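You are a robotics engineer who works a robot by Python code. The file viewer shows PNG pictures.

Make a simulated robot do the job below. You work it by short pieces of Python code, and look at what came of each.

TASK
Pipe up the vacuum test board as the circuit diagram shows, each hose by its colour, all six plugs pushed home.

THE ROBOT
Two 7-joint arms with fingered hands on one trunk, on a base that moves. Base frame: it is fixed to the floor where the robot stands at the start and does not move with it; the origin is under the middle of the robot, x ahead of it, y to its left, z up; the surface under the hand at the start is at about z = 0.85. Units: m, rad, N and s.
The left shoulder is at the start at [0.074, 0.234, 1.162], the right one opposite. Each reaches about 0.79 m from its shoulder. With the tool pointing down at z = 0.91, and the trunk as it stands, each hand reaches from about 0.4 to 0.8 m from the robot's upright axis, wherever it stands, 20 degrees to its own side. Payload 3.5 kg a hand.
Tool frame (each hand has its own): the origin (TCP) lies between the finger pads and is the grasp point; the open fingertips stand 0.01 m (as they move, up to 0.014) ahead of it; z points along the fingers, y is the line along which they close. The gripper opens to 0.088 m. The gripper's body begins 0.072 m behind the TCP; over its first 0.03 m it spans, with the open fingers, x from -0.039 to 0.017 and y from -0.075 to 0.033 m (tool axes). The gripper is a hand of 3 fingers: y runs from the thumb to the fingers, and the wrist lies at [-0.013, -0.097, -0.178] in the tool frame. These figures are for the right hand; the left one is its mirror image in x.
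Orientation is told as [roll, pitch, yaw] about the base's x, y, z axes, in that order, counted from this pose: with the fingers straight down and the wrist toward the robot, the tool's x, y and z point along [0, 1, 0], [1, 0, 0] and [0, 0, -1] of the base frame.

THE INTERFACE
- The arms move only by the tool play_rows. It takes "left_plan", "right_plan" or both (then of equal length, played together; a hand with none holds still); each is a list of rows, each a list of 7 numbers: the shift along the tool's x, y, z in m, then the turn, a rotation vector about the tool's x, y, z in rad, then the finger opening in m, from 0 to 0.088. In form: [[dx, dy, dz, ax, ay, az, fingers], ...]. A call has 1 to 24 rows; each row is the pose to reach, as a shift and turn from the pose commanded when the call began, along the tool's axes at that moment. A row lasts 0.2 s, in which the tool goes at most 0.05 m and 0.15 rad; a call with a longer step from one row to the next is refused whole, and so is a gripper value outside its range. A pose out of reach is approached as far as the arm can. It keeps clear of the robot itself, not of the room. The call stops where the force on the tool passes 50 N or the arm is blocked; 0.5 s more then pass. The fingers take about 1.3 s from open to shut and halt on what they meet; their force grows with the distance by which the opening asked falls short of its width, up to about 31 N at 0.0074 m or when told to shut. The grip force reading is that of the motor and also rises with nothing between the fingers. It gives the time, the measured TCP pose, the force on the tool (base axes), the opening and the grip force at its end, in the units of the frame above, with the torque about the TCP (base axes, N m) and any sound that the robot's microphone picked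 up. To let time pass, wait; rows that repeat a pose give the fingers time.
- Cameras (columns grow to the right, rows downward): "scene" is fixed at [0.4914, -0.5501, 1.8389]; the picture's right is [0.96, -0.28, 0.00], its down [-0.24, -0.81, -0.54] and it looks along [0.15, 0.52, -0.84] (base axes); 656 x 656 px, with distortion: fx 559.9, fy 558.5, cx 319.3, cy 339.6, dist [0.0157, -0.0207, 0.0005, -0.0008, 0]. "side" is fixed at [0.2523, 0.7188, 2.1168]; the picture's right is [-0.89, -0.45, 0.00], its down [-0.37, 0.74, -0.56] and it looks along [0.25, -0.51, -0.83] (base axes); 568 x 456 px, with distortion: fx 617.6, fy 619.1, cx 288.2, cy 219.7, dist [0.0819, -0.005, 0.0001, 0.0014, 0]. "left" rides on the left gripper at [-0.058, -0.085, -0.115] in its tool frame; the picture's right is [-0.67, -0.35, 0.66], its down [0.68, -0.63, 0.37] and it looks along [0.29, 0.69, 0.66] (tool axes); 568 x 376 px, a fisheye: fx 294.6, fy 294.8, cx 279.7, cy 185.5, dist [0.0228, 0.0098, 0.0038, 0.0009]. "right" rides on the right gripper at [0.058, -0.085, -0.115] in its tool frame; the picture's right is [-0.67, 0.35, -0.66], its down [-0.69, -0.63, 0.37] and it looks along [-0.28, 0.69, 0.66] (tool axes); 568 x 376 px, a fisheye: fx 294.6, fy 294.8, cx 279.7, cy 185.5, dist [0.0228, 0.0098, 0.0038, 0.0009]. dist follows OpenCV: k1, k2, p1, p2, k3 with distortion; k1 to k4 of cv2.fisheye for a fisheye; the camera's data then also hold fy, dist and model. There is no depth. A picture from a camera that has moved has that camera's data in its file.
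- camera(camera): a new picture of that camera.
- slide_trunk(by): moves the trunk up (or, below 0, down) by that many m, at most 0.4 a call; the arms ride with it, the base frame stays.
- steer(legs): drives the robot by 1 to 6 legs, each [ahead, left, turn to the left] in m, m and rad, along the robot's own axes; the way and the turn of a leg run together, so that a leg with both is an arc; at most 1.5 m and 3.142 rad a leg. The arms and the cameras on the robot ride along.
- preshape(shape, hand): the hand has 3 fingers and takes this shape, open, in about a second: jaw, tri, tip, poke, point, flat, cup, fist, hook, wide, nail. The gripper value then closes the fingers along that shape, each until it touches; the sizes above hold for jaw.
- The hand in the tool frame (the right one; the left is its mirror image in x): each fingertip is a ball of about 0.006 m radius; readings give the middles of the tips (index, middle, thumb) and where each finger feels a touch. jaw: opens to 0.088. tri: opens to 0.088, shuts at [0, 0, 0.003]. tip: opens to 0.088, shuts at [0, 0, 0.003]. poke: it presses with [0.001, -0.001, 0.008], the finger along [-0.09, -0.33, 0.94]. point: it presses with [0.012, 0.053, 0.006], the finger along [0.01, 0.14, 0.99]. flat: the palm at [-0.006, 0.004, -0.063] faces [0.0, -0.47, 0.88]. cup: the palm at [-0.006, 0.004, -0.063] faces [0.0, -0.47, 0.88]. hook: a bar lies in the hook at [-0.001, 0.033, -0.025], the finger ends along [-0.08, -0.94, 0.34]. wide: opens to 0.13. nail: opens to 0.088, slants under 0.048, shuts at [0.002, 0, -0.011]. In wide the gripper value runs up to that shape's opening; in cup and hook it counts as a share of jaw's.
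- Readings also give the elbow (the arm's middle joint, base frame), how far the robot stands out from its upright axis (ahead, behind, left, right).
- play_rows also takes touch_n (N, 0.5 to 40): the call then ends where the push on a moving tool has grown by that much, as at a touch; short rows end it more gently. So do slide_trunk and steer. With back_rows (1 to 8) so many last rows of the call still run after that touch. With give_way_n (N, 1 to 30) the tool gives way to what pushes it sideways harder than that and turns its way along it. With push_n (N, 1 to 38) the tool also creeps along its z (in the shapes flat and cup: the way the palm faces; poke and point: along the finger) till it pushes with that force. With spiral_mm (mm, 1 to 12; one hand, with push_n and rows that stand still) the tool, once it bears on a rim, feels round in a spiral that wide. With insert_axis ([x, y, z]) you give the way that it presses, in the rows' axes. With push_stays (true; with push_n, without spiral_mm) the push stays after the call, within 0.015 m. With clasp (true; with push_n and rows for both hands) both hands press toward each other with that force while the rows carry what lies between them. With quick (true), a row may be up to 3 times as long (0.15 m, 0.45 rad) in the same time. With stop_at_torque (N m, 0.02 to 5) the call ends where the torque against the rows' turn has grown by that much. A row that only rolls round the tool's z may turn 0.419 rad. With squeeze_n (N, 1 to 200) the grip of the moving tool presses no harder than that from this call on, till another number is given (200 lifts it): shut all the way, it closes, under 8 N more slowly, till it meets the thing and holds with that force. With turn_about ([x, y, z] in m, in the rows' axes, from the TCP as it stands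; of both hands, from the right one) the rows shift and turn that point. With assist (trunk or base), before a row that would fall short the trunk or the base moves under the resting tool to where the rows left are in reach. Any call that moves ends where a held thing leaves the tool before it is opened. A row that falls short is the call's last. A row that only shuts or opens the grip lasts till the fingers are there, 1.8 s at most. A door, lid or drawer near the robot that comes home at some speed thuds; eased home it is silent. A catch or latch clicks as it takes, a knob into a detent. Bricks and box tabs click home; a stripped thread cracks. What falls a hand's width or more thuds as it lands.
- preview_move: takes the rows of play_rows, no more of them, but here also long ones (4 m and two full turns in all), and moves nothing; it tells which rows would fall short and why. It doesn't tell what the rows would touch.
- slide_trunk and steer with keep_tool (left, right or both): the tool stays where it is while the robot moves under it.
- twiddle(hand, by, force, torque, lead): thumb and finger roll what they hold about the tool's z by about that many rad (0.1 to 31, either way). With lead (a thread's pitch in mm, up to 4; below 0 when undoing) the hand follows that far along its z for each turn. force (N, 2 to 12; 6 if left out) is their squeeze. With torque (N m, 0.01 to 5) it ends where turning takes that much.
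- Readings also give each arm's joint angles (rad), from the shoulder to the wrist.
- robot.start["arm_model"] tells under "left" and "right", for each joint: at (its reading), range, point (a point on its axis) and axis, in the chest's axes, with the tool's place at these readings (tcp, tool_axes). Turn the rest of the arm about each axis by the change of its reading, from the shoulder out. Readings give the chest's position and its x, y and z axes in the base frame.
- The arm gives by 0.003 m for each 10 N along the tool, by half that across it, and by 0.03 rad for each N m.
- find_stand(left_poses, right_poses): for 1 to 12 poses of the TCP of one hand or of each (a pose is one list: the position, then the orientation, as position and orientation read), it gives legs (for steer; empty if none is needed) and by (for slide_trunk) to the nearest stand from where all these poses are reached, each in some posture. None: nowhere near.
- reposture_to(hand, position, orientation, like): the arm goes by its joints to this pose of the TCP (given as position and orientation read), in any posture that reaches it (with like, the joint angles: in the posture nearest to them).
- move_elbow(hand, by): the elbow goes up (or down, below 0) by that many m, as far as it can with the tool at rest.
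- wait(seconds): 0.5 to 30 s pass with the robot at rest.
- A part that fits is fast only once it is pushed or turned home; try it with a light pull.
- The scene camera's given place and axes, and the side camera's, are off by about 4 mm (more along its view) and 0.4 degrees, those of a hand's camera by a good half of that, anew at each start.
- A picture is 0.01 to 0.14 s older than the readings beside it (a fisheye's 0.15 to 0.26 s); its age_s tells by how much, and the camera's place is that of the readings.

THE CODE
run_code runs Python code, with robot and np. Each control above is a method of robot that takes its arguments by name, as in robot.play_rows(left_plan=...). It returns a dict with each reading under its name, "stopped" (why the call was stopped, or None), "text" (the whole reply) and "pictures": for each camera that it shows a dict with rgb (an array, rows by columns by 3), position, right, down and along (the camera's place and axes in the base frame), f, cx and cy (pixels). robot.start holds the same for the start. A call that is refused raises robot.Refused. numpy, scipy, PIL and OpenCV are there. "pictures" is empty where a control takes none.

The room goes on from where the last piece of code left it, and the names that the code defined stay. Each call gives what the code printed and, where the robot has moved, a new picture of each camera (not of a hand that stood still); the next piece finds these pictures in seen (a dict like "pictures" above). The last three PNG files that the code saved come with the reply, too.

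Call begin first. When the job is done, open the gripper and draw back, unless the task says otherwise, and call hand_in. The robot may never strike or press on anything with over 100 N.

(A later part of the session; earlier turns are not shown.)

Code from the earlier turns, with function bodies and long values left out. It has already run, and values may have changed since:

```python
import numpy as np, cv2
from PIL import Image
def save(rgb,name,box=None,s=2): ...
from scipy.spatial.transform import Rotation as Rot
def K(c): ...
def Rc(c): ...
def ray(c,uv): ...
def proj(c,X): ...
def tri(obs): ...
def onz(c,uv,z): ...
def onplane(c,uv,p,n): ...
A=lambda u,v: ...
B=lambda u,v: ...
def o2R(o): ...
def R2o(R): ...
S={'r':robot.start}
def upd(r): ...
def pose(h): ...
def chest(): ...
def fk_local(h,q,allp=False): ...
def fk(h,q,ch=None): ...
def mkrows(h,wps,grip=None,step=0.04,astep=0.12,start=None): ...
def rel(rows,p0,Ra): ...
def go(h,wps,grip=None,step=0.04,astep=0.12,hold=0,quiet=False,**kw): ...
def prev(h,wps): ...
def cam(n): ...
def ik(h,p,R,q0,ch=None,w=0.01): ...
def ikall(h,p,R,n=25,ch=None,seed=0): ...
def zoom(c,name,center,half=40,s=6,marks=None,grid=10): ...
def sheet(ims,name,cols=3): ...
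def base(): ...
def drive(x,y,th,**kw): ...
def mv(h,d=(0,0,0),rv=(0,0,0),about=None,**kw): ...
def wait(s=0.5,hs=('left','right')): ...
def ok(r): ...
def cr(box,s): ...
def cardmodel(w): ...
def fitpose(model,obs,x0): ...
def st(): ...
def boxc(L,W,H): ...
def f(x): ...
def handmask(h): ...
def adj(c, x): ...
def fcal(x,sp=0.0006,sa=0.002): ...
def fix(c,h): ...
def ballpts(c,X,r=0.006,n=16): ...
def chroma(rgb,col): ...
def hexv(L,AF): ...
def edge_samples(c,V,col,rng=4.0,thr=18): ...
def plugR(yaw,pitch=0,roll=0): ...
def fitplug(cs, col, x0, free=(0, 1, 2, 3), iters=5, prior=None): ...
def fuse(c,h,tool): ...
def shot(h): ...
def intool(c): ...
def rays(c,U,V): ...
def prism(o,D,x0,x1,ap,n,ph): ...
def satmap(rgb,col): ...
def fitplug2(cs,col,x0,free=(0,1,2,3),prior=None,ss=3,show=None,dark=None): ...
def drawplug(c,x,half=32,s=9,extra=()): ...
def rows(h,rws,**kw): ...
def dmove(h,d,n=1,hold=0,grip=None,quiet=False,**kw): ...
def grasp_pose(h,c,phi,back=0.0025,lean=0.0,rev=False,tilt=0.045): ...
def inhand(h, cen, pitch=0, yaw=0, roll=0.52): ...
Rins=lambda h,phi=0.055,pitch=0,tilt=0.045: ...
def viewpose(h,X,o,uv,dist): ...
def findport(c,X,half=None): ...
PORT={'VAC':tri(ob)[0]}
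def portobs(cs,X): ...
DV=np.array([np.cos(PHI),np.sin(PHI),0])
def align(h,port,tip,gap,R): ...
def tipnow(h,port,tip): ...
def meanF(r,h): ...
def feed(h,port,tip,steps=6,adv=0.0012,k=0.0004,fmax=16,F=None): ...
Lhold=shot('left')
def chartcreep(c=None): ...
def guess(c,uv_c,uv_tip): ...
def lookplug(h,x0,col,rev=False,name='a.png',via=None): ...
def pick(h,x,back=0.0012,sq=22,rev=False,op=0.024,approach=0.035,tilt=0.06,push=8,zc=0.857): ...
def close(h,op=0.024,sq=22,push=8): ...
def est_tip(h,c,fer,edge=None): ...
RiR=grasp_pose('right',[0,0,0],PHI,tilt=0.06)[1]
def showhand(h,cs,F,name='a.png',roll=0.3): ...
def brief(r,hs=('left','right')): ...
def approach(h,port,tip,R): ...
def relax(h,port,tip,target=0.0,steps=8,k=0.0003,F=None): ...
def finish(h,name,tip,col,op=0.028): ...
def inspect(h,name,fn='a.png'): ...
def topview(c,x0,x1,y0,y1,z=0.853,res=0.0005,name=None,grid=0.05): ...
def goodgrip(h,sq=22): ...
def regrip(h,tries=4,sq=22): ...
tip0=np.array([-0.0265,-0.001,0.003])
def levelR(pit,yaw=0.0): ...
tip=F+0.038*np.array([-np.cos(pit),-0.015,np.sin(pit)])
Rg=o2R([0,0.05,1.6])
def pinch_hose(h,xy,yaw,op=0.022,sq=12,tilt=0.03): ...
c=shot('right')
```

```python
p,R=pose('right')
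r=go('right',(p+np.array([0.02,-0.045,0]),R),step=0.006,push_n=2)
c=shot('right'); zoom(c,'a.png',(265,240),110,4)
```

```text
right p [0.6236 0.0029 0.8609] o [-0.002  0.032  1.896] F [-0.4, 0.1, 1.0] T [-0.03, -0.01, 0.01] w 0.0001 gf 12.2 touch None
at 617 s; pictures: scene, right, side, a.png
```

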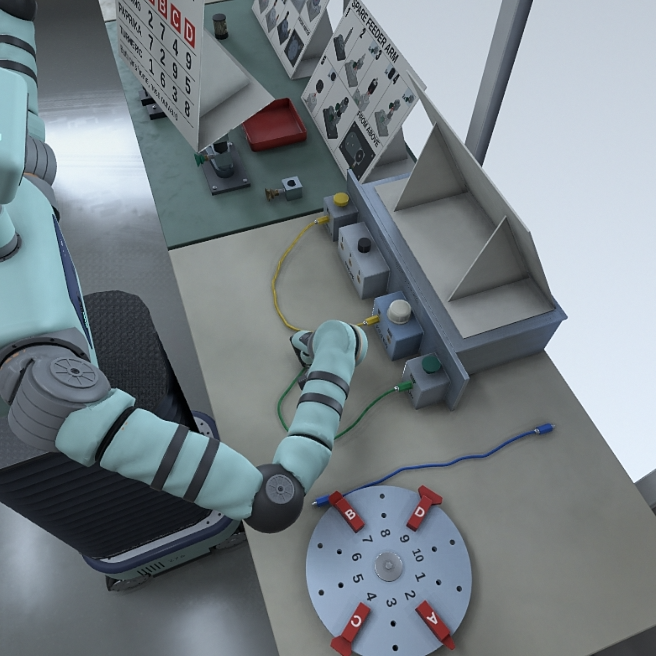

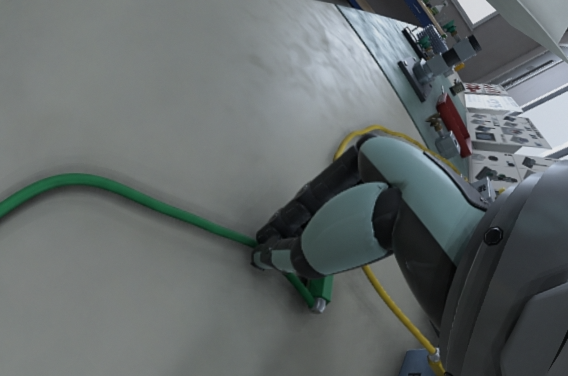

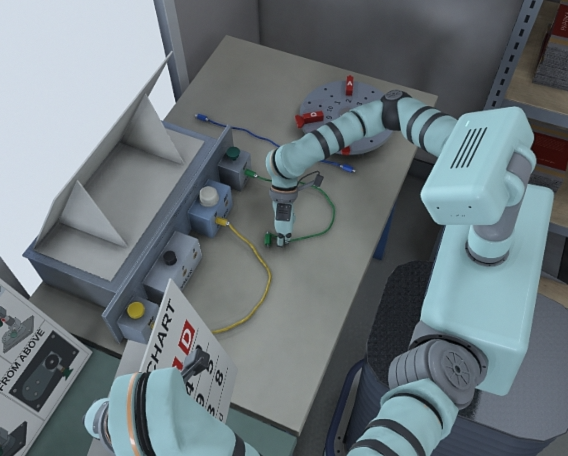

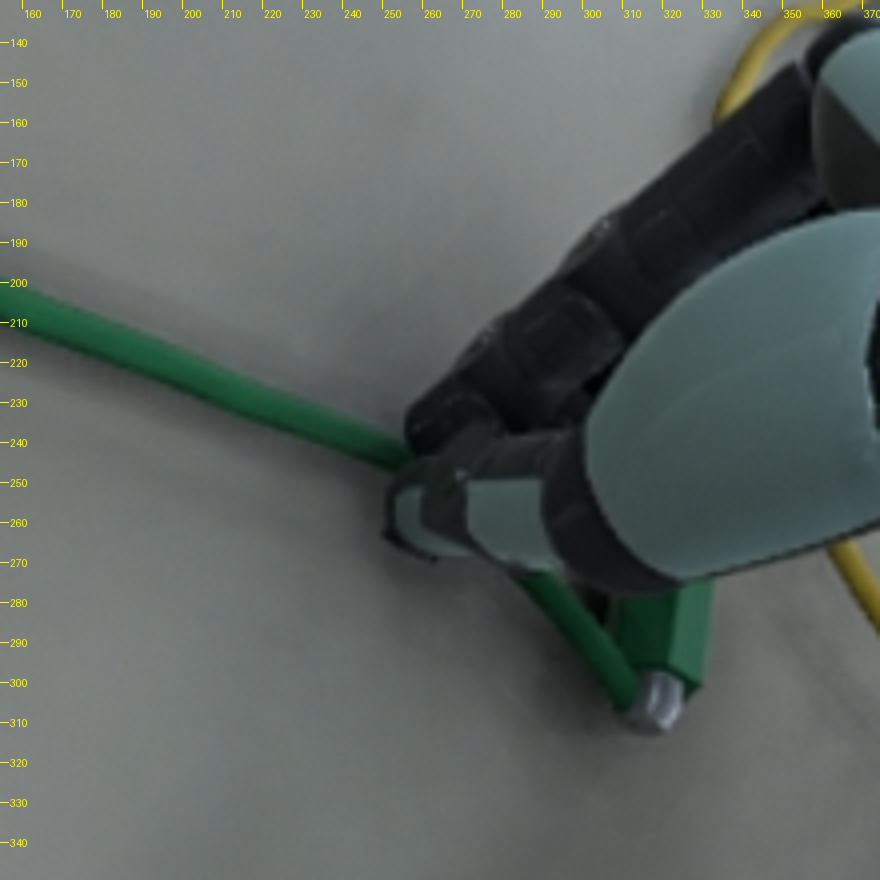

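```python
p,R=pose('right')
r=go('right',(p+np.array([0.035,-0.015,0]),o2R([0,0.03,1.75])),step=0.008,push_n=2)
p,R=pose('right')
r=go('right',(p+np.array([-0.08,0.0,0]),R),step=0.008,push_n=2)
c=shot('right'); zoom(c,'a.png',(285,270),110,4)
```

```text
right p [ 0.6581 -0.0126  0.8604] o [0.003 0.031 1.749] F [-0.1, -0.1, 1.3] T [0.0, 0.02, -0.01] w 0.0001 gf 11.9 touch [None, [-0.0065, 0.0015, 0.0103], None]
right p [ 0.578  -0.0131  0.8602] o [0.001 0.03  1.752] F [0.4, -0.1, 2.7] T [-0.06, 0.03, 0.06] w 0.0001 gf 12.1 touch [None, [-0.0059, 0.0021, 0.0112], None]
at 621 s; pictures: scene, right, side, a.png
```

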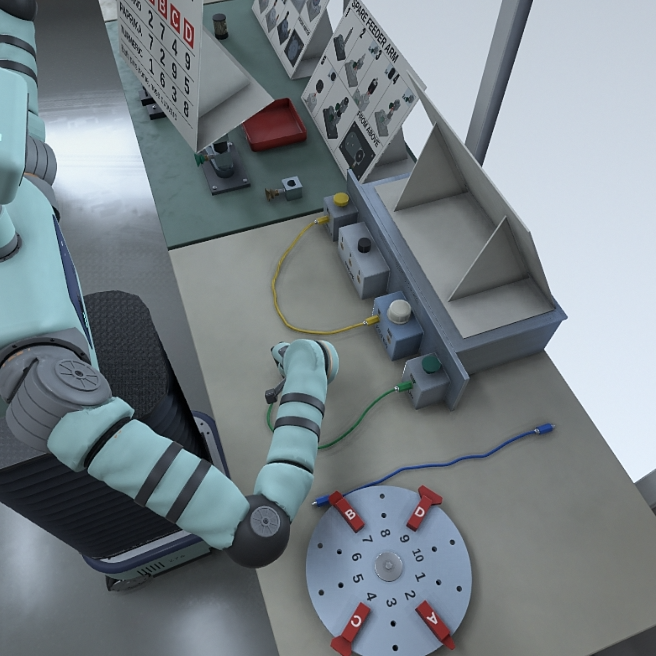

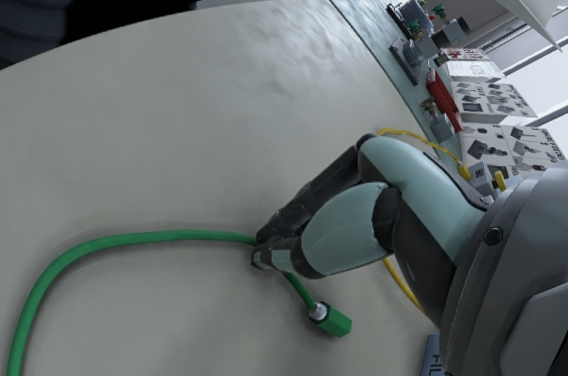

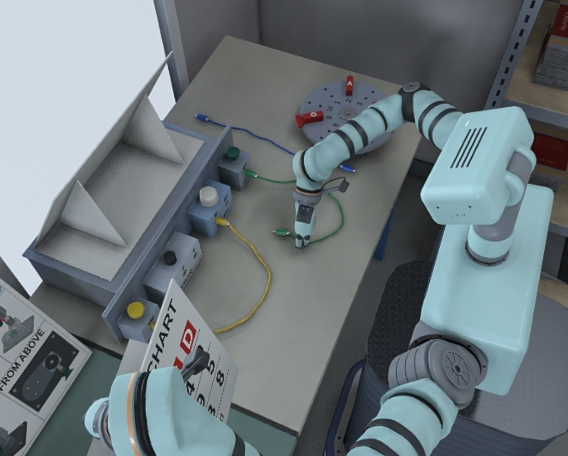

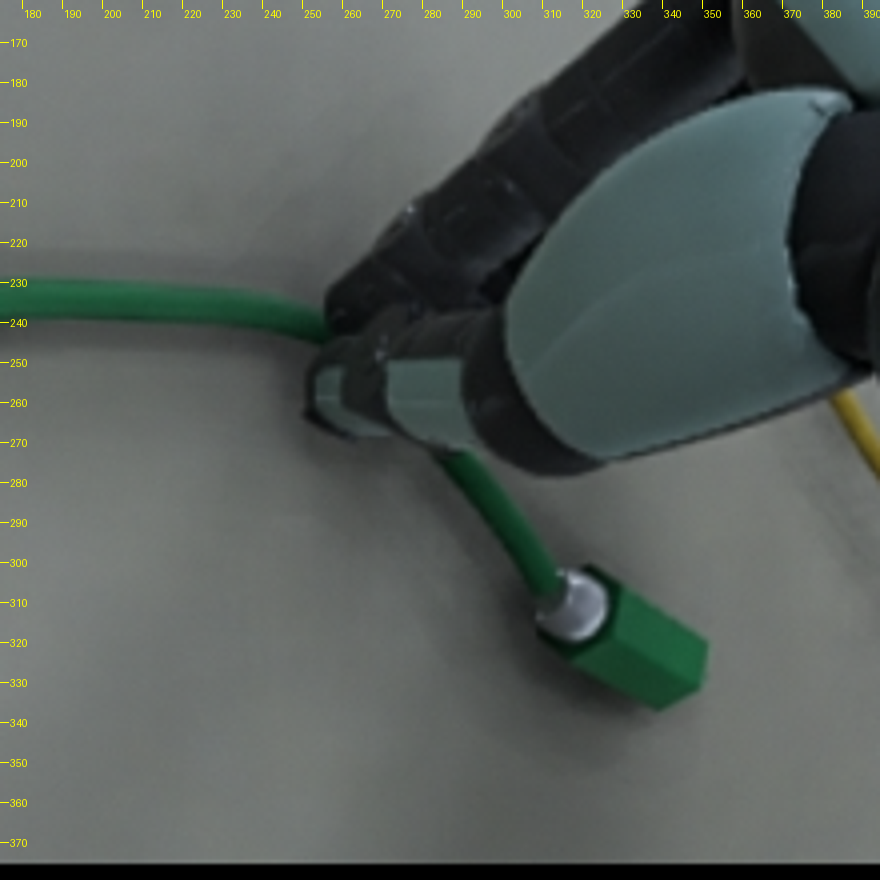

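```python
x0=guess(c,(331,319),(352,336)); print(x0)
r=dmove('right',[0,0,0.002],grip=0.026,hold=4)
r=ok(dmove('right',[0,0,0.04],n=3))
x,c=lookplug('right',x0,'g'); st()
preA=PORT['A']-0.02*DV-RiR@tip0
prev('right',[([0.66,0.0,0.93],RiR),([0.70,0.13,0.93],RiR),(preA,RiR),(preA+0.035*DV,RiR),(PORT['P']+0.015*DV-RiR@tip0,RiR)])
```

```text
[ 0.6452 -0.0122  0.857   0.1579]
right p [ 0.5776 -0.0127  0.862 ] o [0.003 0.03  1.752] F [-0.7, -0.2, 0.9] T [-0.01, -0.02, -0.04] w 0.0256 gf 0.1 touch None
right p [ 0.5798 -0.0112  0.9016] o [0.001 0.032 1.751] F [0.7, -0.1, 0.2] T [0.01, 0.01, 0.01] w 0.0258 gf 0.2 touch None
err [-0.0017 -0.0016  0.    ] [-0.     -0.0021  0.0023] [1.009, 0.956, -0.939, 1.649, 2.173, -1.293, -0.585] [0.4926, -0.3132, 1.0908]
plug [ 0.6305 -0.0134  0.857   0.2174] 1.696
base [0.1741 0.0887 0.104 ] chest [0.1805, 0.0866, 1.1758] out [0.551, 0.248, 0.568, 0.502] rightmost y -0.413
  left [0.5203 0.6135 1.3481] [-0.003  0.166  0.163] elb [0.2549, 0.5928, 1.3316] q [2.246, 1.714, -1.326, 1.272, 2.655, -2.435, 1.08]
  right [ 0.6592 -0.0011  0.901 ] [ 0.002 -0.045  1.731] elb [0.4926, -0.3132, 1.0908] q [1.009, 0.956, -0.939, 1.649, 2.173, -1.293, -0.585]
every row is in reach
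right fingertips at the last pose, as now bent (base frame): [[0.764, 0.221, 0.897], [0.778, 0.222, 0.897], [0.771, 0.182, 0.896]]
at 625 s; pictures: scene, right, side, a.png
```

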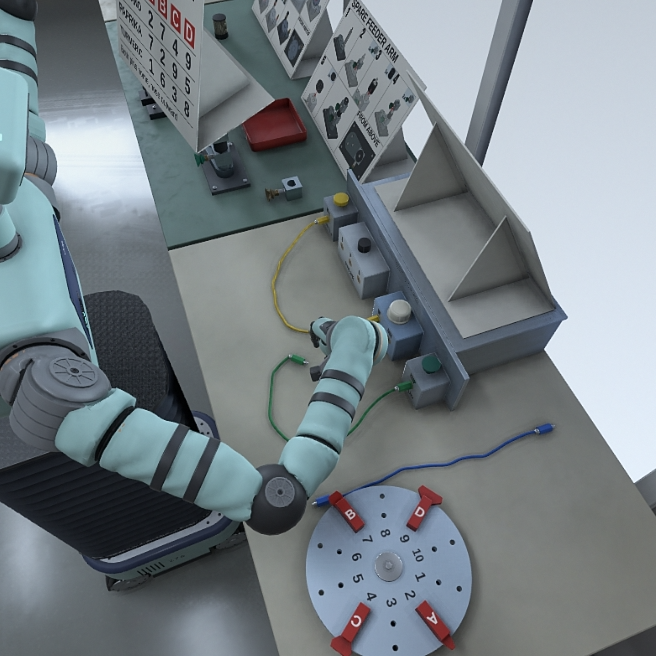

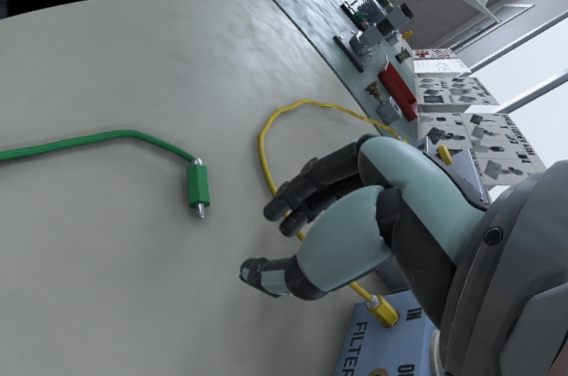

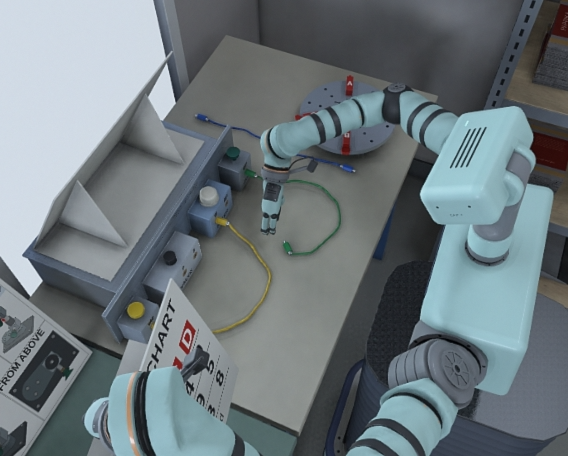

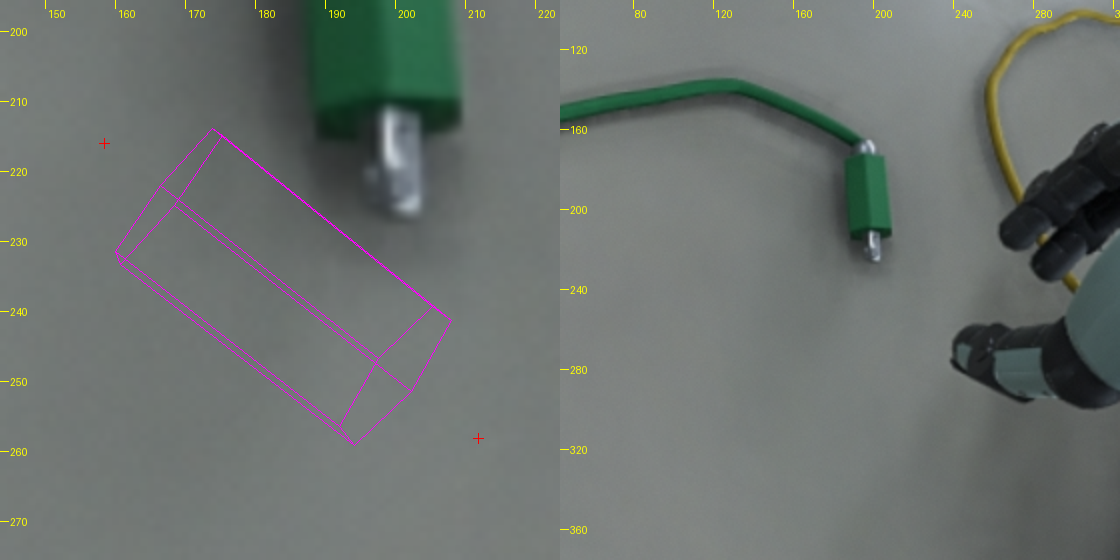

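```python
x0=guess(c,(198,187),(201.5,216)); print(x0)
x,c=lookplug('right',x0,'g'); st()
```

```text
[ 0.6132  0.0194  0.857  -0.6845]
err [0.0005 0.0004 0.0008] [ 0.007  -0.004   0.0007] [0.934, 1.054, -1.007, 2.114, 1.199, -1.079, 0.813] [0.4706, -0.3434, 1.0903]
plug [ 0.6086  0.0185  0.857  -0.709 ] 0.277
base [0.1741 0.0887 0.104 ] chest [0.1803, 0.0865, 1.1758] out [0.496, 0.248, 0.568, 0.52] rightmost y -0.431
  left [0.5201 0.614  1.347 ] [-0.003  0.166  0.163] elb [0.2541, 0.5914, 1.333] q [2.246, 1.712, -1.326, 1.272, 2.655, -2.435, 1.08]
  right [0.6336 0.0165 0.9018] [ 0.004 -0.052  0.887] elb [0.4706, -0.3434, 1.0903] q [0.934, 1.054, -1.007, 2.114, 1.199, -1.079, 0.813]
at 627 s; pictures: scene, right, side, a.png
```

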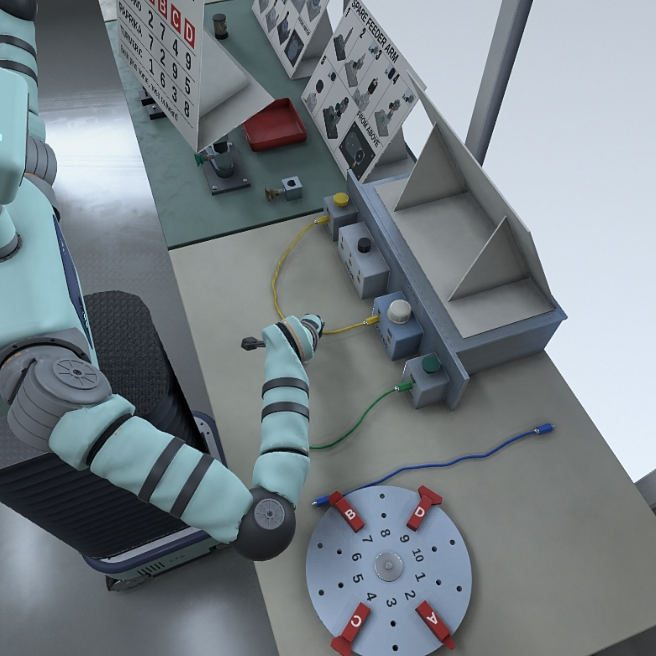

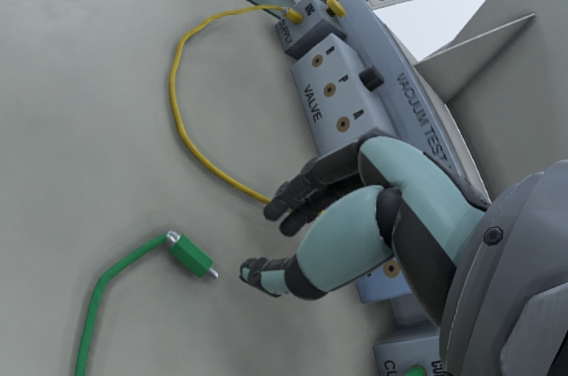

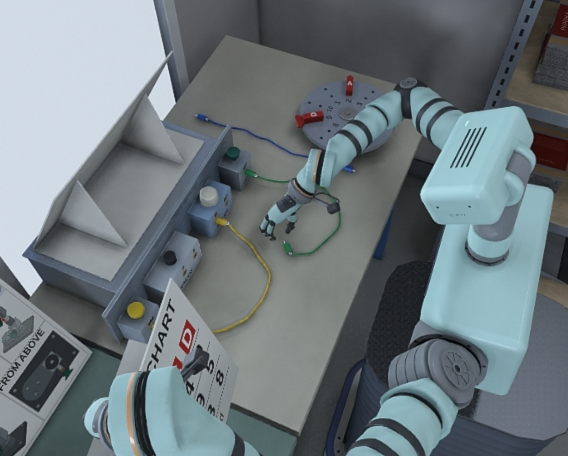

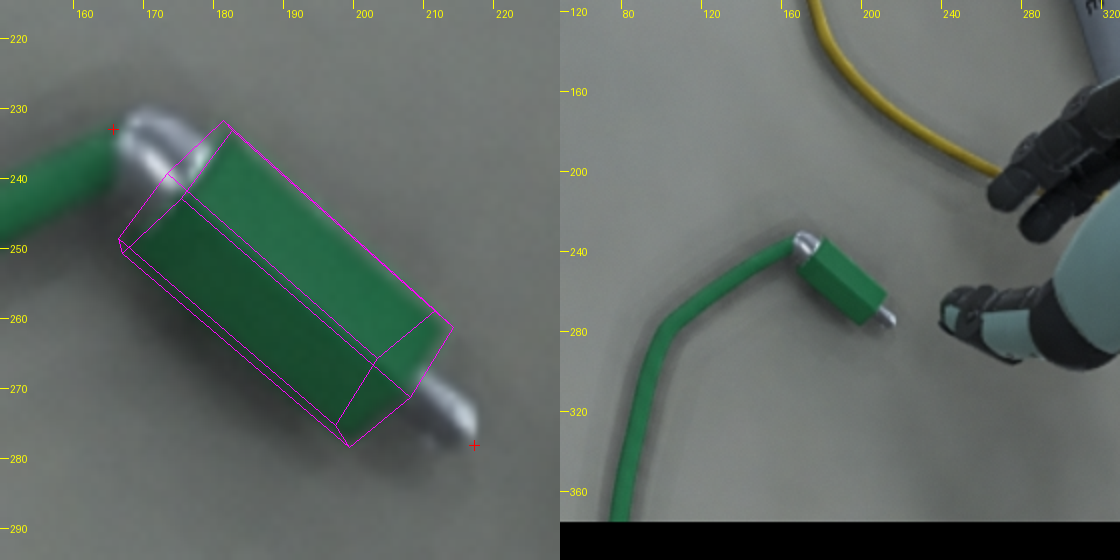

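```python
x[:2]+=0.0003*np.array([np.cos(x[3]),np.sin(x[3])])
r=pick('right',x,back=0.001,tilt=-0.05); print('good',goodgrip('right'))
c0=shot('right')
if goodgrip('right'):
    r=ok(dmove('right',[0,0,0.02],n=4)); print(r['right_fingertips'])
c1=shot('right'); F=est_tip('right',c1,(251,227)); showhand('right',[c0,c1],F,name='b.png')
```

```text
pre err [-0.0003 -0.0022 -0.0011]
touch z [0.6064 0.0186 0.861 ] True [[0.008, 0.019, 0.0102], [-0.0064, 0.0156, 0.01], None]
pressed [1.7, 0.1, 8.1] [[0.0086, 0.0182, 0.0107], [-0.007, 0.0165, 0.01], None]
right p [0.6072 0.0189 0.8598] o [0.002 0.051 0.856] F [-1.2, 0.3, 8.1] T [0.0, 0.04, 0.0] w 0.0098 gf 22.1 touch [[0.0044, 0.0088, 0.0026], [-0.0088, 0.0058, 0.0013], [-0.0002, -0.0082, 0.003]]
[[0.0048, 0.0097, 0.0021], [-0.0085, 0.009, 0.0017], [0.0003, -0.0109, 0.0018]]
good True
right p [0.6071 0.0194 0.8765] o [0.004 0.052 0.858] F [-0.1, 0.8, -0.4] T [-0.02, 0.02, -0.01] w 0.0097 gf 21.9 touch [[0.005, 0.0072, 0.0019], [-0.0087, 0.0058, 0.0021], [-0.0001, -0.0086, 0.0028]]
[[0.0054, 0.0098, 0.003], [-0.0091, 0.0089, 0.0031], [0.0003, -0.0109, 0.0018]]
ferrule in tool [ 0.0117 -0.0009  0.0026]
at 637 s; pictures: scene, right, side, b.png
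```

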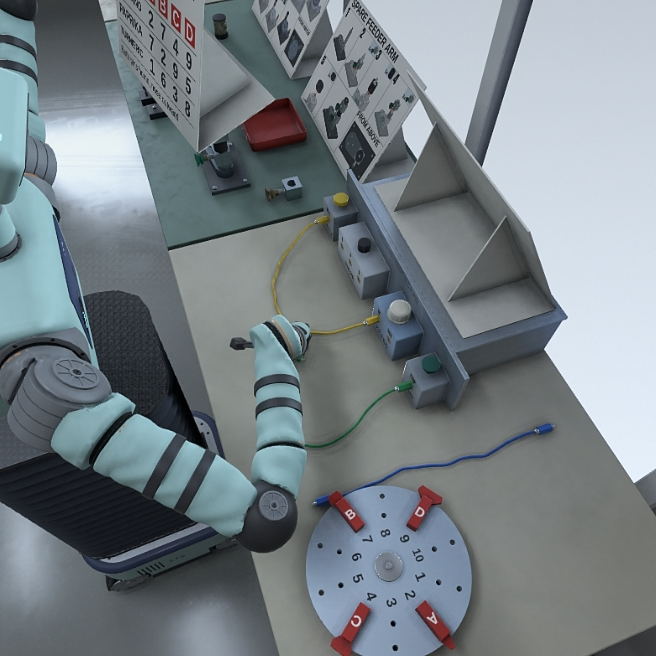

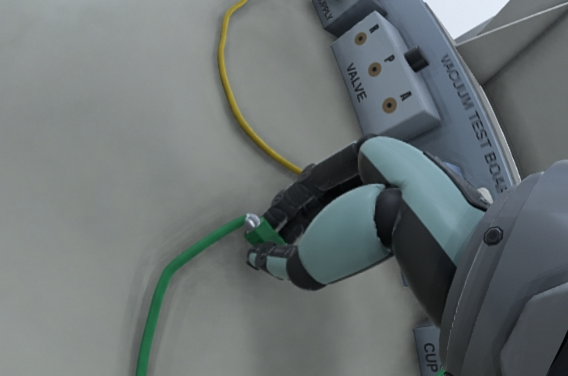

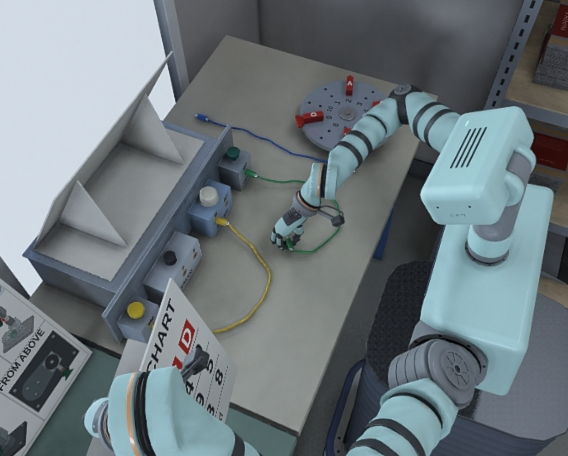

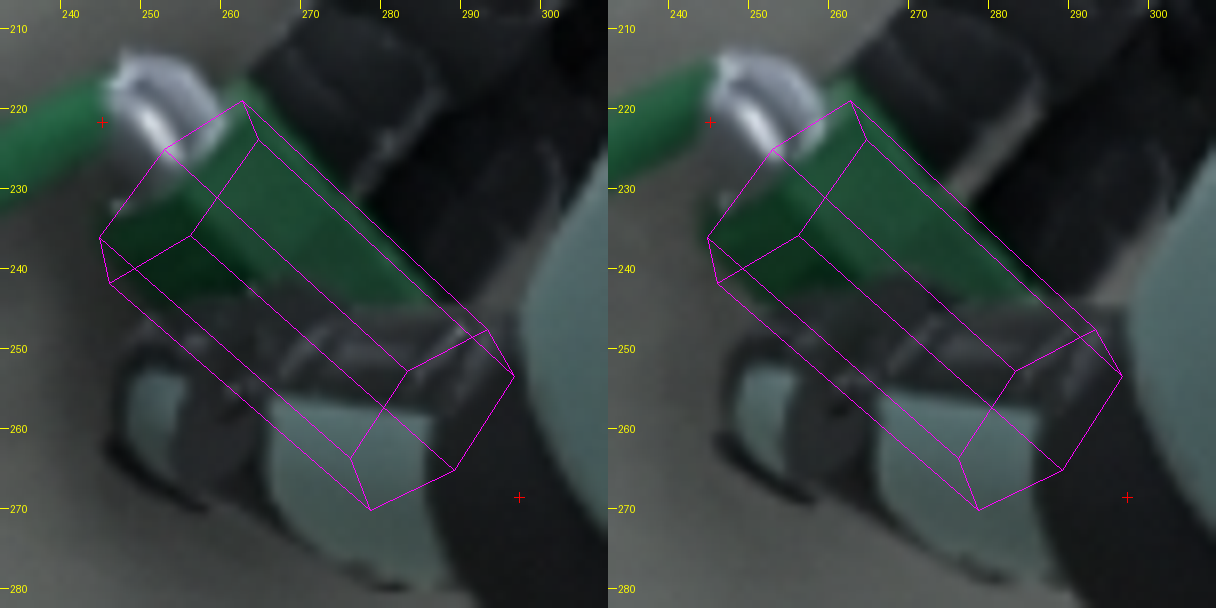

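```python
tip=np.array([-0.0262,-0.002,0.003])
pre=PORT['A']-0.02*DV-RiR@tip
r=ok(go('right',[([0.62,0.04,0.915],o2R([0,0,1.15])),([0.68,0.13,0.92],RiR),(pre-0.02*DV,RiR),(pre,RiR)],step=0.02,astep=0.08,hold=1)); print(r['right_fingertips']); st()
c1=shot('right')
im=zoom(c1,None,(268,235),28,16); a=np.array(im).astype(float); Image.fromarray(np.clip(a*2.0,0,255).astype(np.uint8)).save('b.png')
def ovl(c,F,yaw,pit,roll=0.3):
    xx=inhand('right',np.zeros(3),pitch=pit,yaw=yaw,roll=roll); ax=plugR(*xx[3:6])[:,0]
    xx[:3]=F+0.0155*ax; print(yaw,pit,'axis',ax,'tip',F+0.038*ax); return drawplug(intool(c),xx,30,8)
F=onplane(intool(c1),(251,224),[0,0.0,0],[0,1,0]); print(F)
sheet([ovl(c1,F,y_,0) for y_ in (-0.12,-0.06,0.06,0.12)],'a.png',2)
```

```text
right p [0.7387 0.1507 0.8982] o [-0.001 -0.057  1.627] F [-0.4, 0.0, -0.8] T [-0.07, 0.03, -0.02] w 0.0097 gf 22.3 touch [[0.0052, 0.0072, 0.0018], [-0.0093, 0.0058, 0.0018], [-0.0002, -0.0076, 0.0032]]
[[0.0054, 0.0098, 0.003], [-0.0091, 0.0089, 0.0031], [0.0003, -0.0109, 0.0018]]
base [0.1741 0.0887 0.104 ] chest [0.1807, 0.0876, 1.1768] out [0.632, 0.248, 0.569, 0.352] rightmost y -0.263
  left [0.5201 0.6126 1.3469] [-0.003  0.166  0.163] elb [0.2516, 0.5907, 1.3308] q [2.248, 1.714, -1.326, 1.276, 2.656, -2.436, 1.084]
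  right [0.7387 0.1507 0.8982] [-0.001 -0.057  1.627] elb [0.5468, -0.1561, 1.083] q [1.262, 0.449, -0.984, 1.045, 2.046, -1.265, -0.552]
[0.0128 0.     0.0019]
-0.12 0 axis [-0.9928 -0.1197  0.    ] tip [-0.0249 -0.0045  0.0019]
-0.06 0 axis [-0.9982 -0.06    0.    ] tip [-0.0251 -0.0023  0.0019]
0.06 0 axis [-0.9982  0.06    0.    ] tip [-0.0251  0.0023  0.0019]
0.12 0 axis [-0.9928  0.1197  0.    ] tip [-0.0249  0.0045  0.0019]
at 641 s; pictures: scene, right, side, b.png, a.png
```

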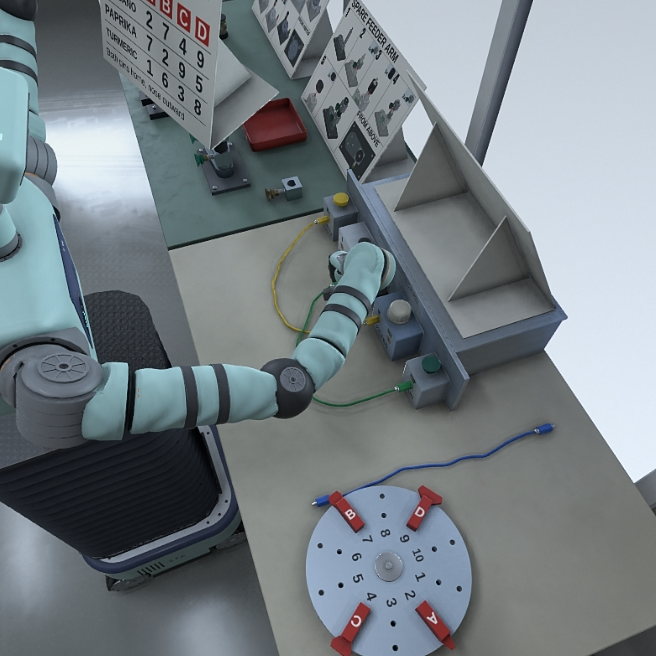

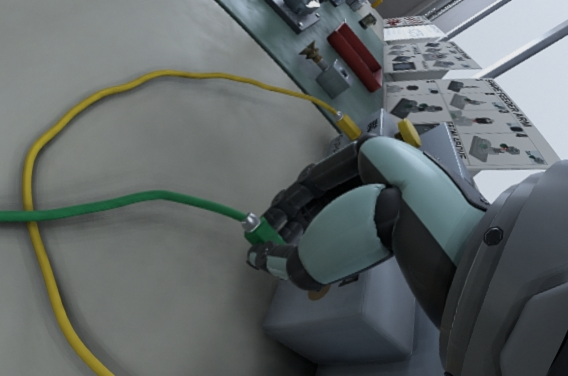

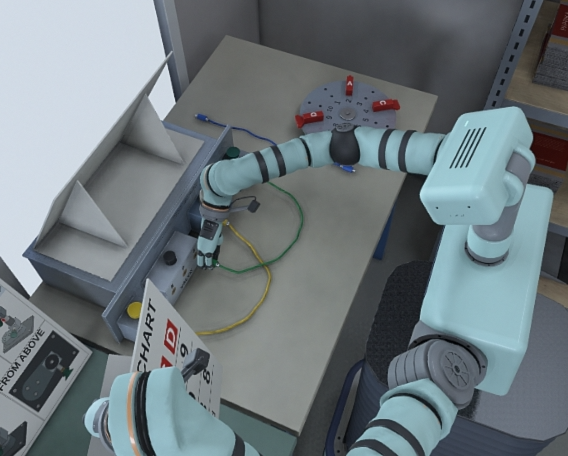

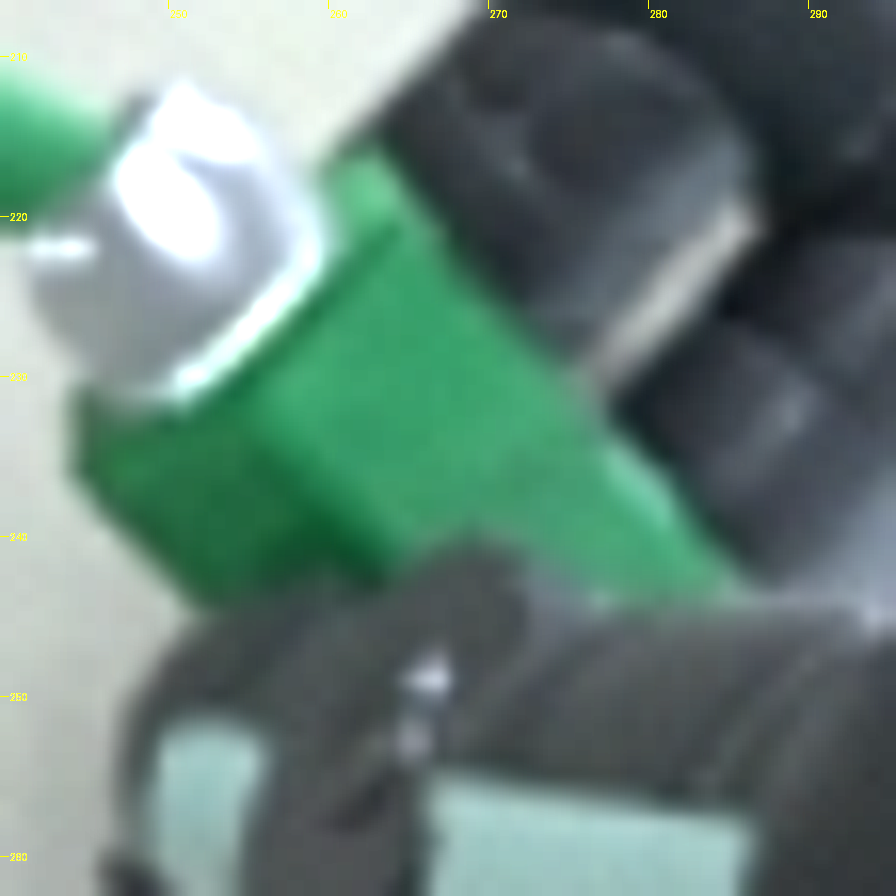

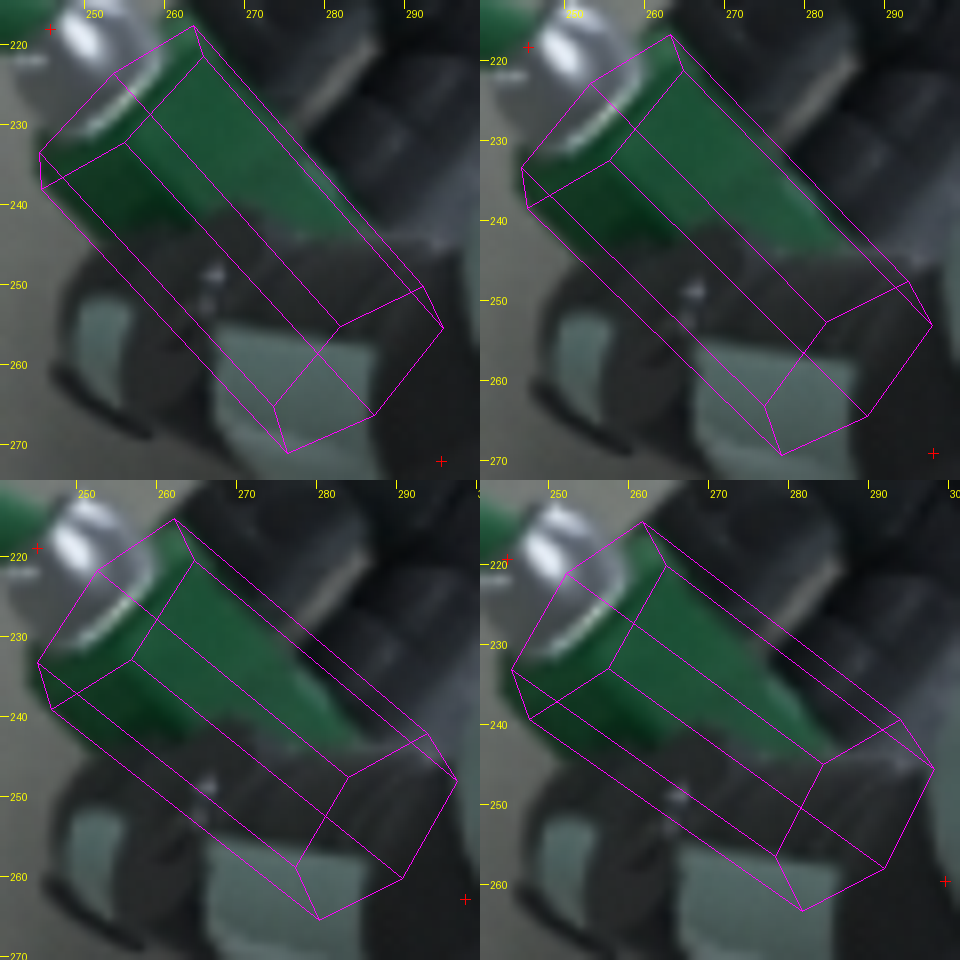

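```python
def alignR(ax):
    ax=np.array(ax,float); ax/=np.linalg.norm(ax); t=np.array([-1.,0,0]); v=np.cross(ax,t)
    return RiR@Rot.from_rotvec(v*(np.arcsin(np.linalg.norm(v))/max(np.linalg.norm(v),1e-9))).as_matrix()
F=onplane(intool(c1),(250.5,223.7),[0,0.0004,0],[0,1,0]); ax=np.array([-0.995,-0.095,0.025]); tip=F+0.038*ax; Ri=alignR(ax); print(F,tip,Ri@ax,R2o(Ri))
c=approach('right',PORT['A'],tip,Ri)
r=feed('right',PORT['A'],tip,steps=10,fmax=15)
c2=shot('right'); zoom(c2,'a.png',(290,240),70,6,marks=[proj(c2,PORT['A'])]); chartcreep()
```

```text
[0.0129 0.0004 0.0025] [-0.0249 -0.0032  0.0035] [ 0.9982  0.058  -0.    ] [-0.0307 -0.0585  1.7241]
align err [ 0.0121 -0.0006  0.0007] [-0.0035 -0.024  -0.0966]
lateral err [ 0.     -0.0004 -0.0001]
tip rel port (depth,left,up) [-0.0057  0.0009 -0.0001]
right p [0.758  0.152  0.8984] o [-0.032 -0.058  1.726] F [-0.2, -0.5, -0.4] T [0.0, 0.0, 0.0] w 0.0094 gf 22.1 touch [[0.0054, 0.0086, 0.002], [-0.0085, 0.0054, 0.0011], [0.0001, -0.0069, 0.0022]]
STOPPED: stopped in row 9 (right hand): the force on the tool changed by as much as was asked; the commanded pose now l
tip rel port (depth,left,up) [-0.0003  0.001   0.0008]
0 tip [ 1.5 -0.4  1.6] F [-0.7  0.6 -0.8] w 0.0094 tips x [0.0056, -0.0091, 0.0001] {} 
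1 tip [2.4 0.5 0.3] F [-2.4  0.3 -1. ] w 0.0094 tips x [0.0056, -0.0091, 0.0001] {} 
2 tip [3.7 0.4 0.3] F [-3.6 -0.2 -0.7] w 0.0094 tips x [0.0056, -0.0091, 0.0001] {} 
3 tip [ 4.6 -0.7  1.2] F [-5.4  0.7 -0.9] w 0.0093 tips x [0.0056, -0.0091, 0.0001] {} 
4 tip [ 5.5  1.4 -0.1] F [-6.2  0.2 -0.3] w 0.0093 tips x [0.0056, -0.0091, 0.0001] {} 
5 tip [6.3 0.4 0.8] F [-8.1 -0.3 -0.4] w 0.0093 tips x [0.0056, -0.0091, 0.0014] {} 
6 tip [6.5 0.4 1.1] F [-9.6 -0.1 -0.4] w 0.0094 tips x [0.0056, -0.0091, 0.0014] {} 
7 tip [7.4 2.6 0.1] F [-10.9  -0.1  -0.4] w 0.0094 tips x [0.0056, -0.0091, 0.0017] {} 
8 tip [10.1  0.6 -0.6] F [-10.4   1.1  -0.3] w 0.0091 tips x [0.0069, -0.01, 0.0006] {} 
9 tip [ 9.6  0.7 -0.7] F [-9.2 -1.3 -0.1] w 0.0095 tips x [0.0061, -0.01, 0.0006] {} 
chart shift px [(4, 0), (-3, -6), (-12, -10), (-21, -12), (-8, -4)] [[-0.0052, 0.0044, 0.0036], [0.0081, 0.0023, 0.0032], [-0.0001, -0.0062, 0.0017]] [0.5194, 0.6133, 1.3487]
at 656 s; pictures: scene, right, side, a.png
```

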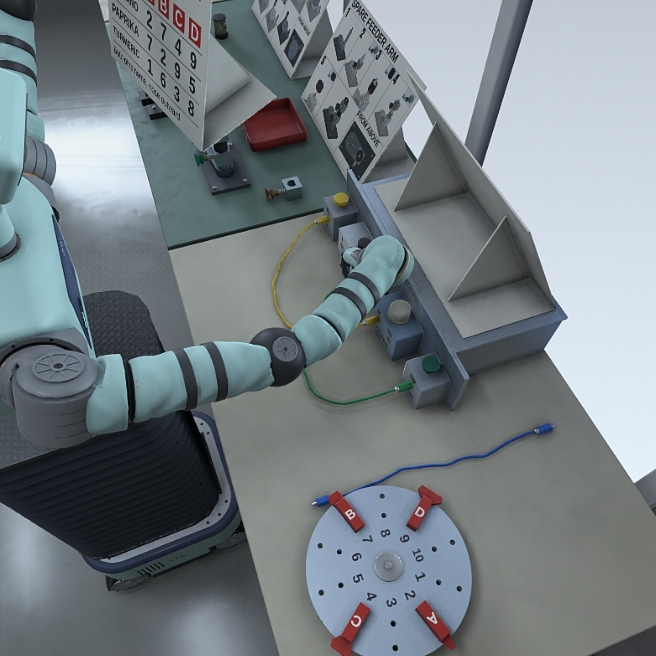

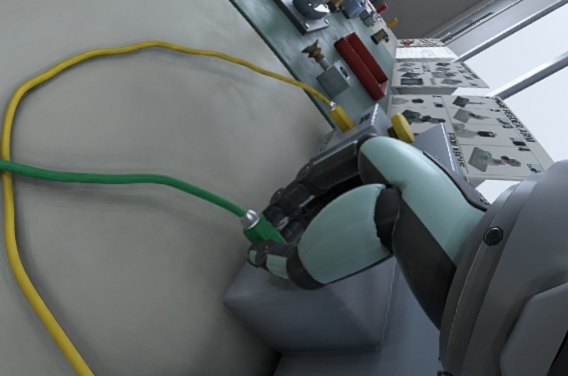

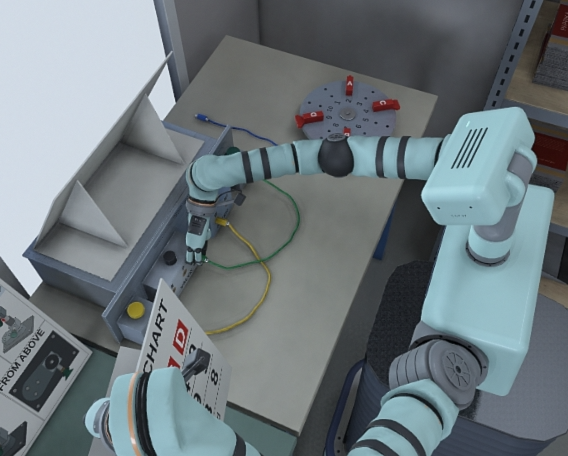

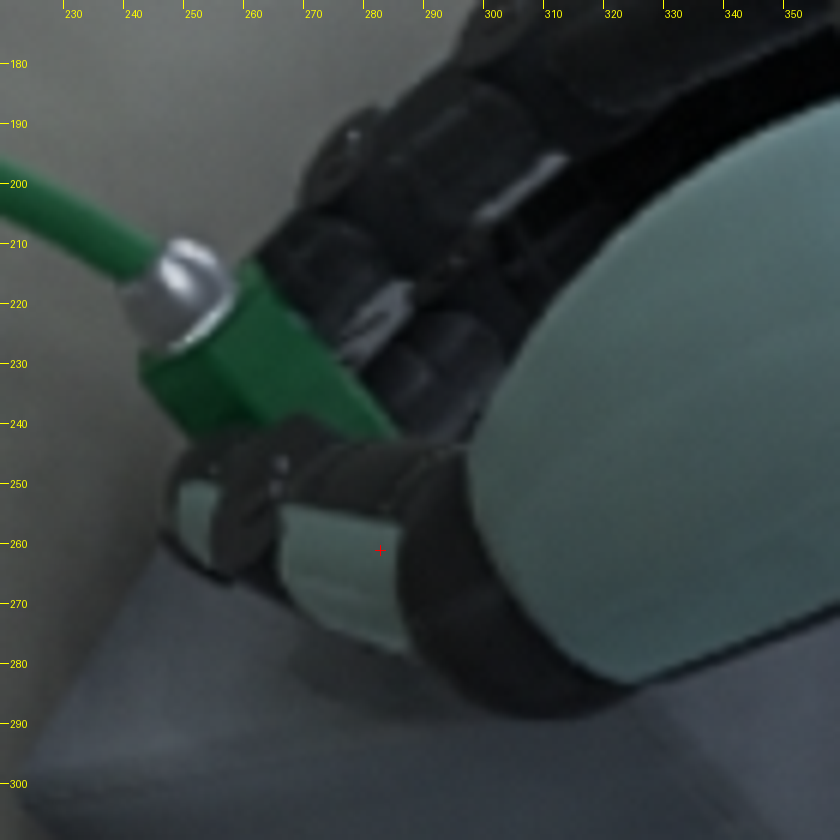

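```python
r=feed('right',PORT['A'],tip,steps=6,fmax=17)
c2=shot('right'); zoom(c2,'a.png',(290,240),70,6,marks=[proj(c2,PORT['A'])])
```

```text
0 tip [10.8  1.  -0.9] F [-10.5  -0.6   0. ] w 0.0095 tips x [0.007, -0.01, 0.0006] {'heard': 'snap'}
at 657 s; pictures: scene, side, a.png
```

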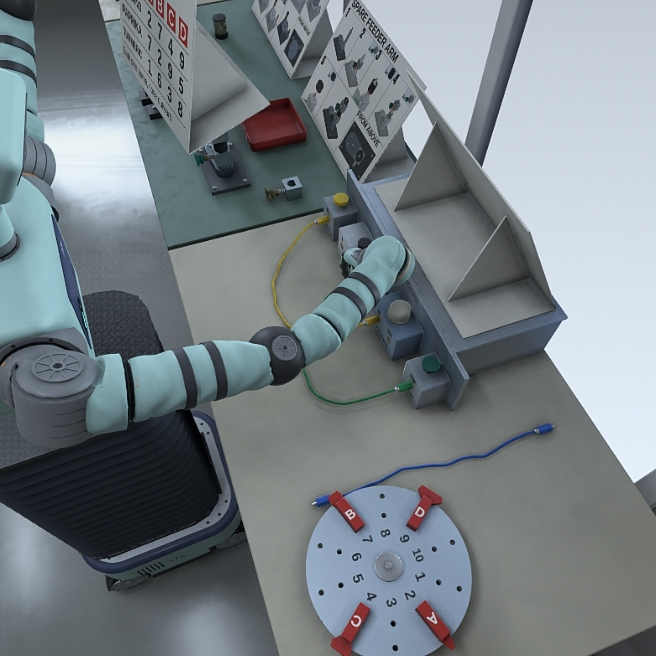

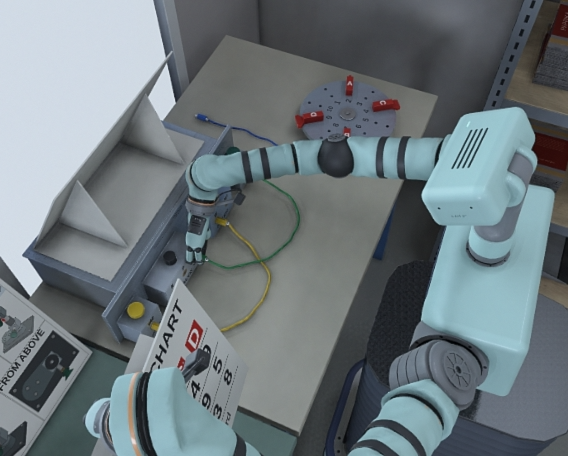

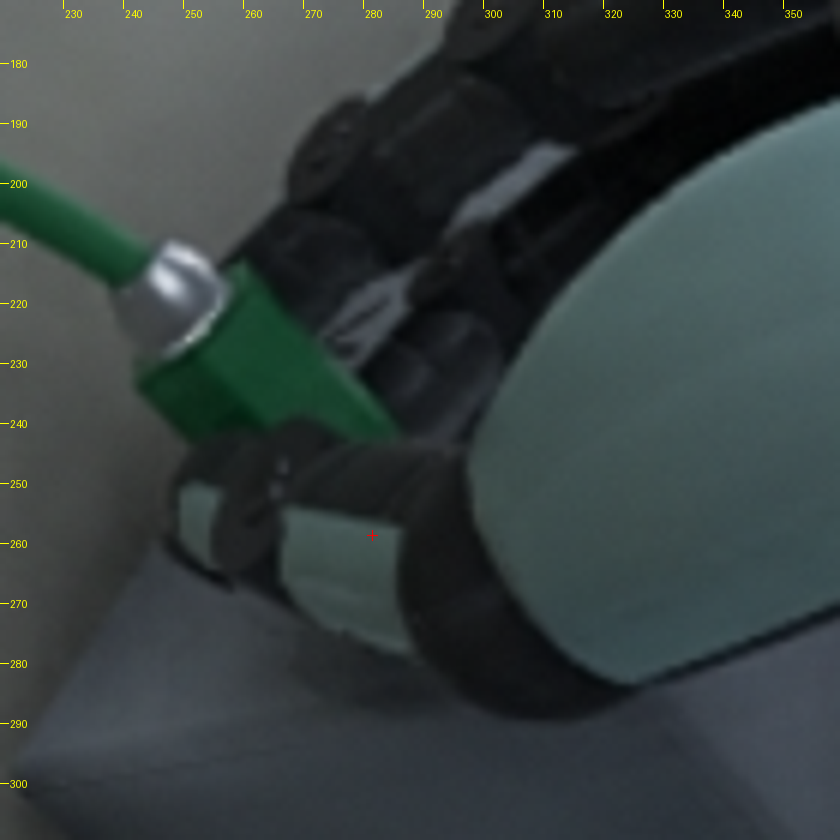

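```python
finish('right','A',tip,'g')
cs=inspect('right','A'); st()
for i in range(3):
    wait(0.5,()); chartcreep()
cl=cam('left'); sheet([Image.fromarray(Lhold['rgb']),Image.fromarray(cl['rgb'])],'b.png',2)
print(S['r']['left_grip_force'],S['r'].get('left_touch'),S['r']['left_gripper_width'])
```

```text
0 tip [12.  -0.5 -0.5] F [-13.1  -1.1  -0.6] w 0.0095 tips x [0.007, -0.01, 0.0006] {} 
1 tip [12.1  0.  -0.8] F [-14.1  -0.7   0.4] w 0.0085 tips x [0.007, -0.0072, 0.0006] {} 
2 tip [12.6 -0.2 -0.6] F [-16.6   1.3   0.8] w 0.0092 tips x [0.0078, -0.0072, 0.0017] {} 
 r 0 tip [12.2 -0.1 -0.6] F [-12.    0.9   0.7] 
 r 1 tip [11.6 -0.4 -0.7] F [-5.4  1.9  1.1] 
 r 2 tip [10.4 -1.5 -0.8] F [-0.4  2.   0.2] 
 r 3 tip [ 9.9 -1.4 -1.2] F [1.8 0.6 2.1] 
 r 4 tip [10.9 -0.5 -1.6] F [ 4.9 -0.3  0.6] 
 r 0 tip [12.5 -1.  -0.2] F [2.8 0.9 0.5] 
 r 1 tip [12.6 -0.8 -0. ] F [2.8 1.6 0.9] 
 r 2 tip [13.   2.6  0.2] F [-0.6  2.7  0.2] 
right p [0.7717 0.1543 0.8984] o [-0.031 -0.059  1.728] F [0.3, -0.1, 0.0] T [-0.02, 0.0, -0.02] w 0.0295 gf 0.0 touch None
right p [0.7629 0.1516 0.947 ] o [-0.031 -0.059  1.727] F [-0.5, -0.5, 0.5] T [-0.01, 0.0, -0.04] w 0.0295 gf 0.1 touch None
base [0.1741 0.0887 0.104 ] chest [0.1818, 0.088, 1.1778] out [0.62, 0.248, 0.569, 0.444] rightmost y -0.355
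  left [0.5208 0.6125 1.3487] [-0.003  0.166  0.163] elb [0.2538, 0.5908, 1.3326] q [2.241, 1.716, -1.326, 1.278, 2.651, -2.428, 1.079]
  right [0.749  0.0631 0.9458] [0.    0.003 0.701] elb [0.537, -0.2617, 1.1345] q [1.299, 0.838, -1.148, 1.641, 1.4, -1.145, 0.862]
chart shift px [(3, 0), (0, -2), (-3, -5), (-5, -7), (-3, 0)] [[-0.0045, 0.0027, 0.0026], [0.0091, 0.0019, 0.0035], [-0.0001, -0.0059, 0.0026]] [0.5206, 0.6126, 1.3487]
chart shift px [(3, 0), (0, -2), (-3, -5), (-5, -8), (-3, 0)] [[-0.0045, 0.0027, 0.0026], [0.0091, 0.0019, 0.0035], [-0.0001, -0.0059, 0.0026]] [0.5206, 0.6125, 1.3488]
chart shift px [(3, 0), (0, -2), (-3, -4), (-6, -6), (-3, 0)] [[-0.0045, 0.0027, 0.0026], [0.0091, 0.0019, 0.0035], [-0.0001, -0.0059, 0.0026]] [0.5206, 0.6125, 1.3488]
30.8 [[-0.0054, 0.0009, 0.0017], [0.0087, -0.001, 0.0019], [-0.0002, -0.0025, 0.0019]] 0.0001
at 677 s; pictures: scene, right, side, a.png, b.png
```

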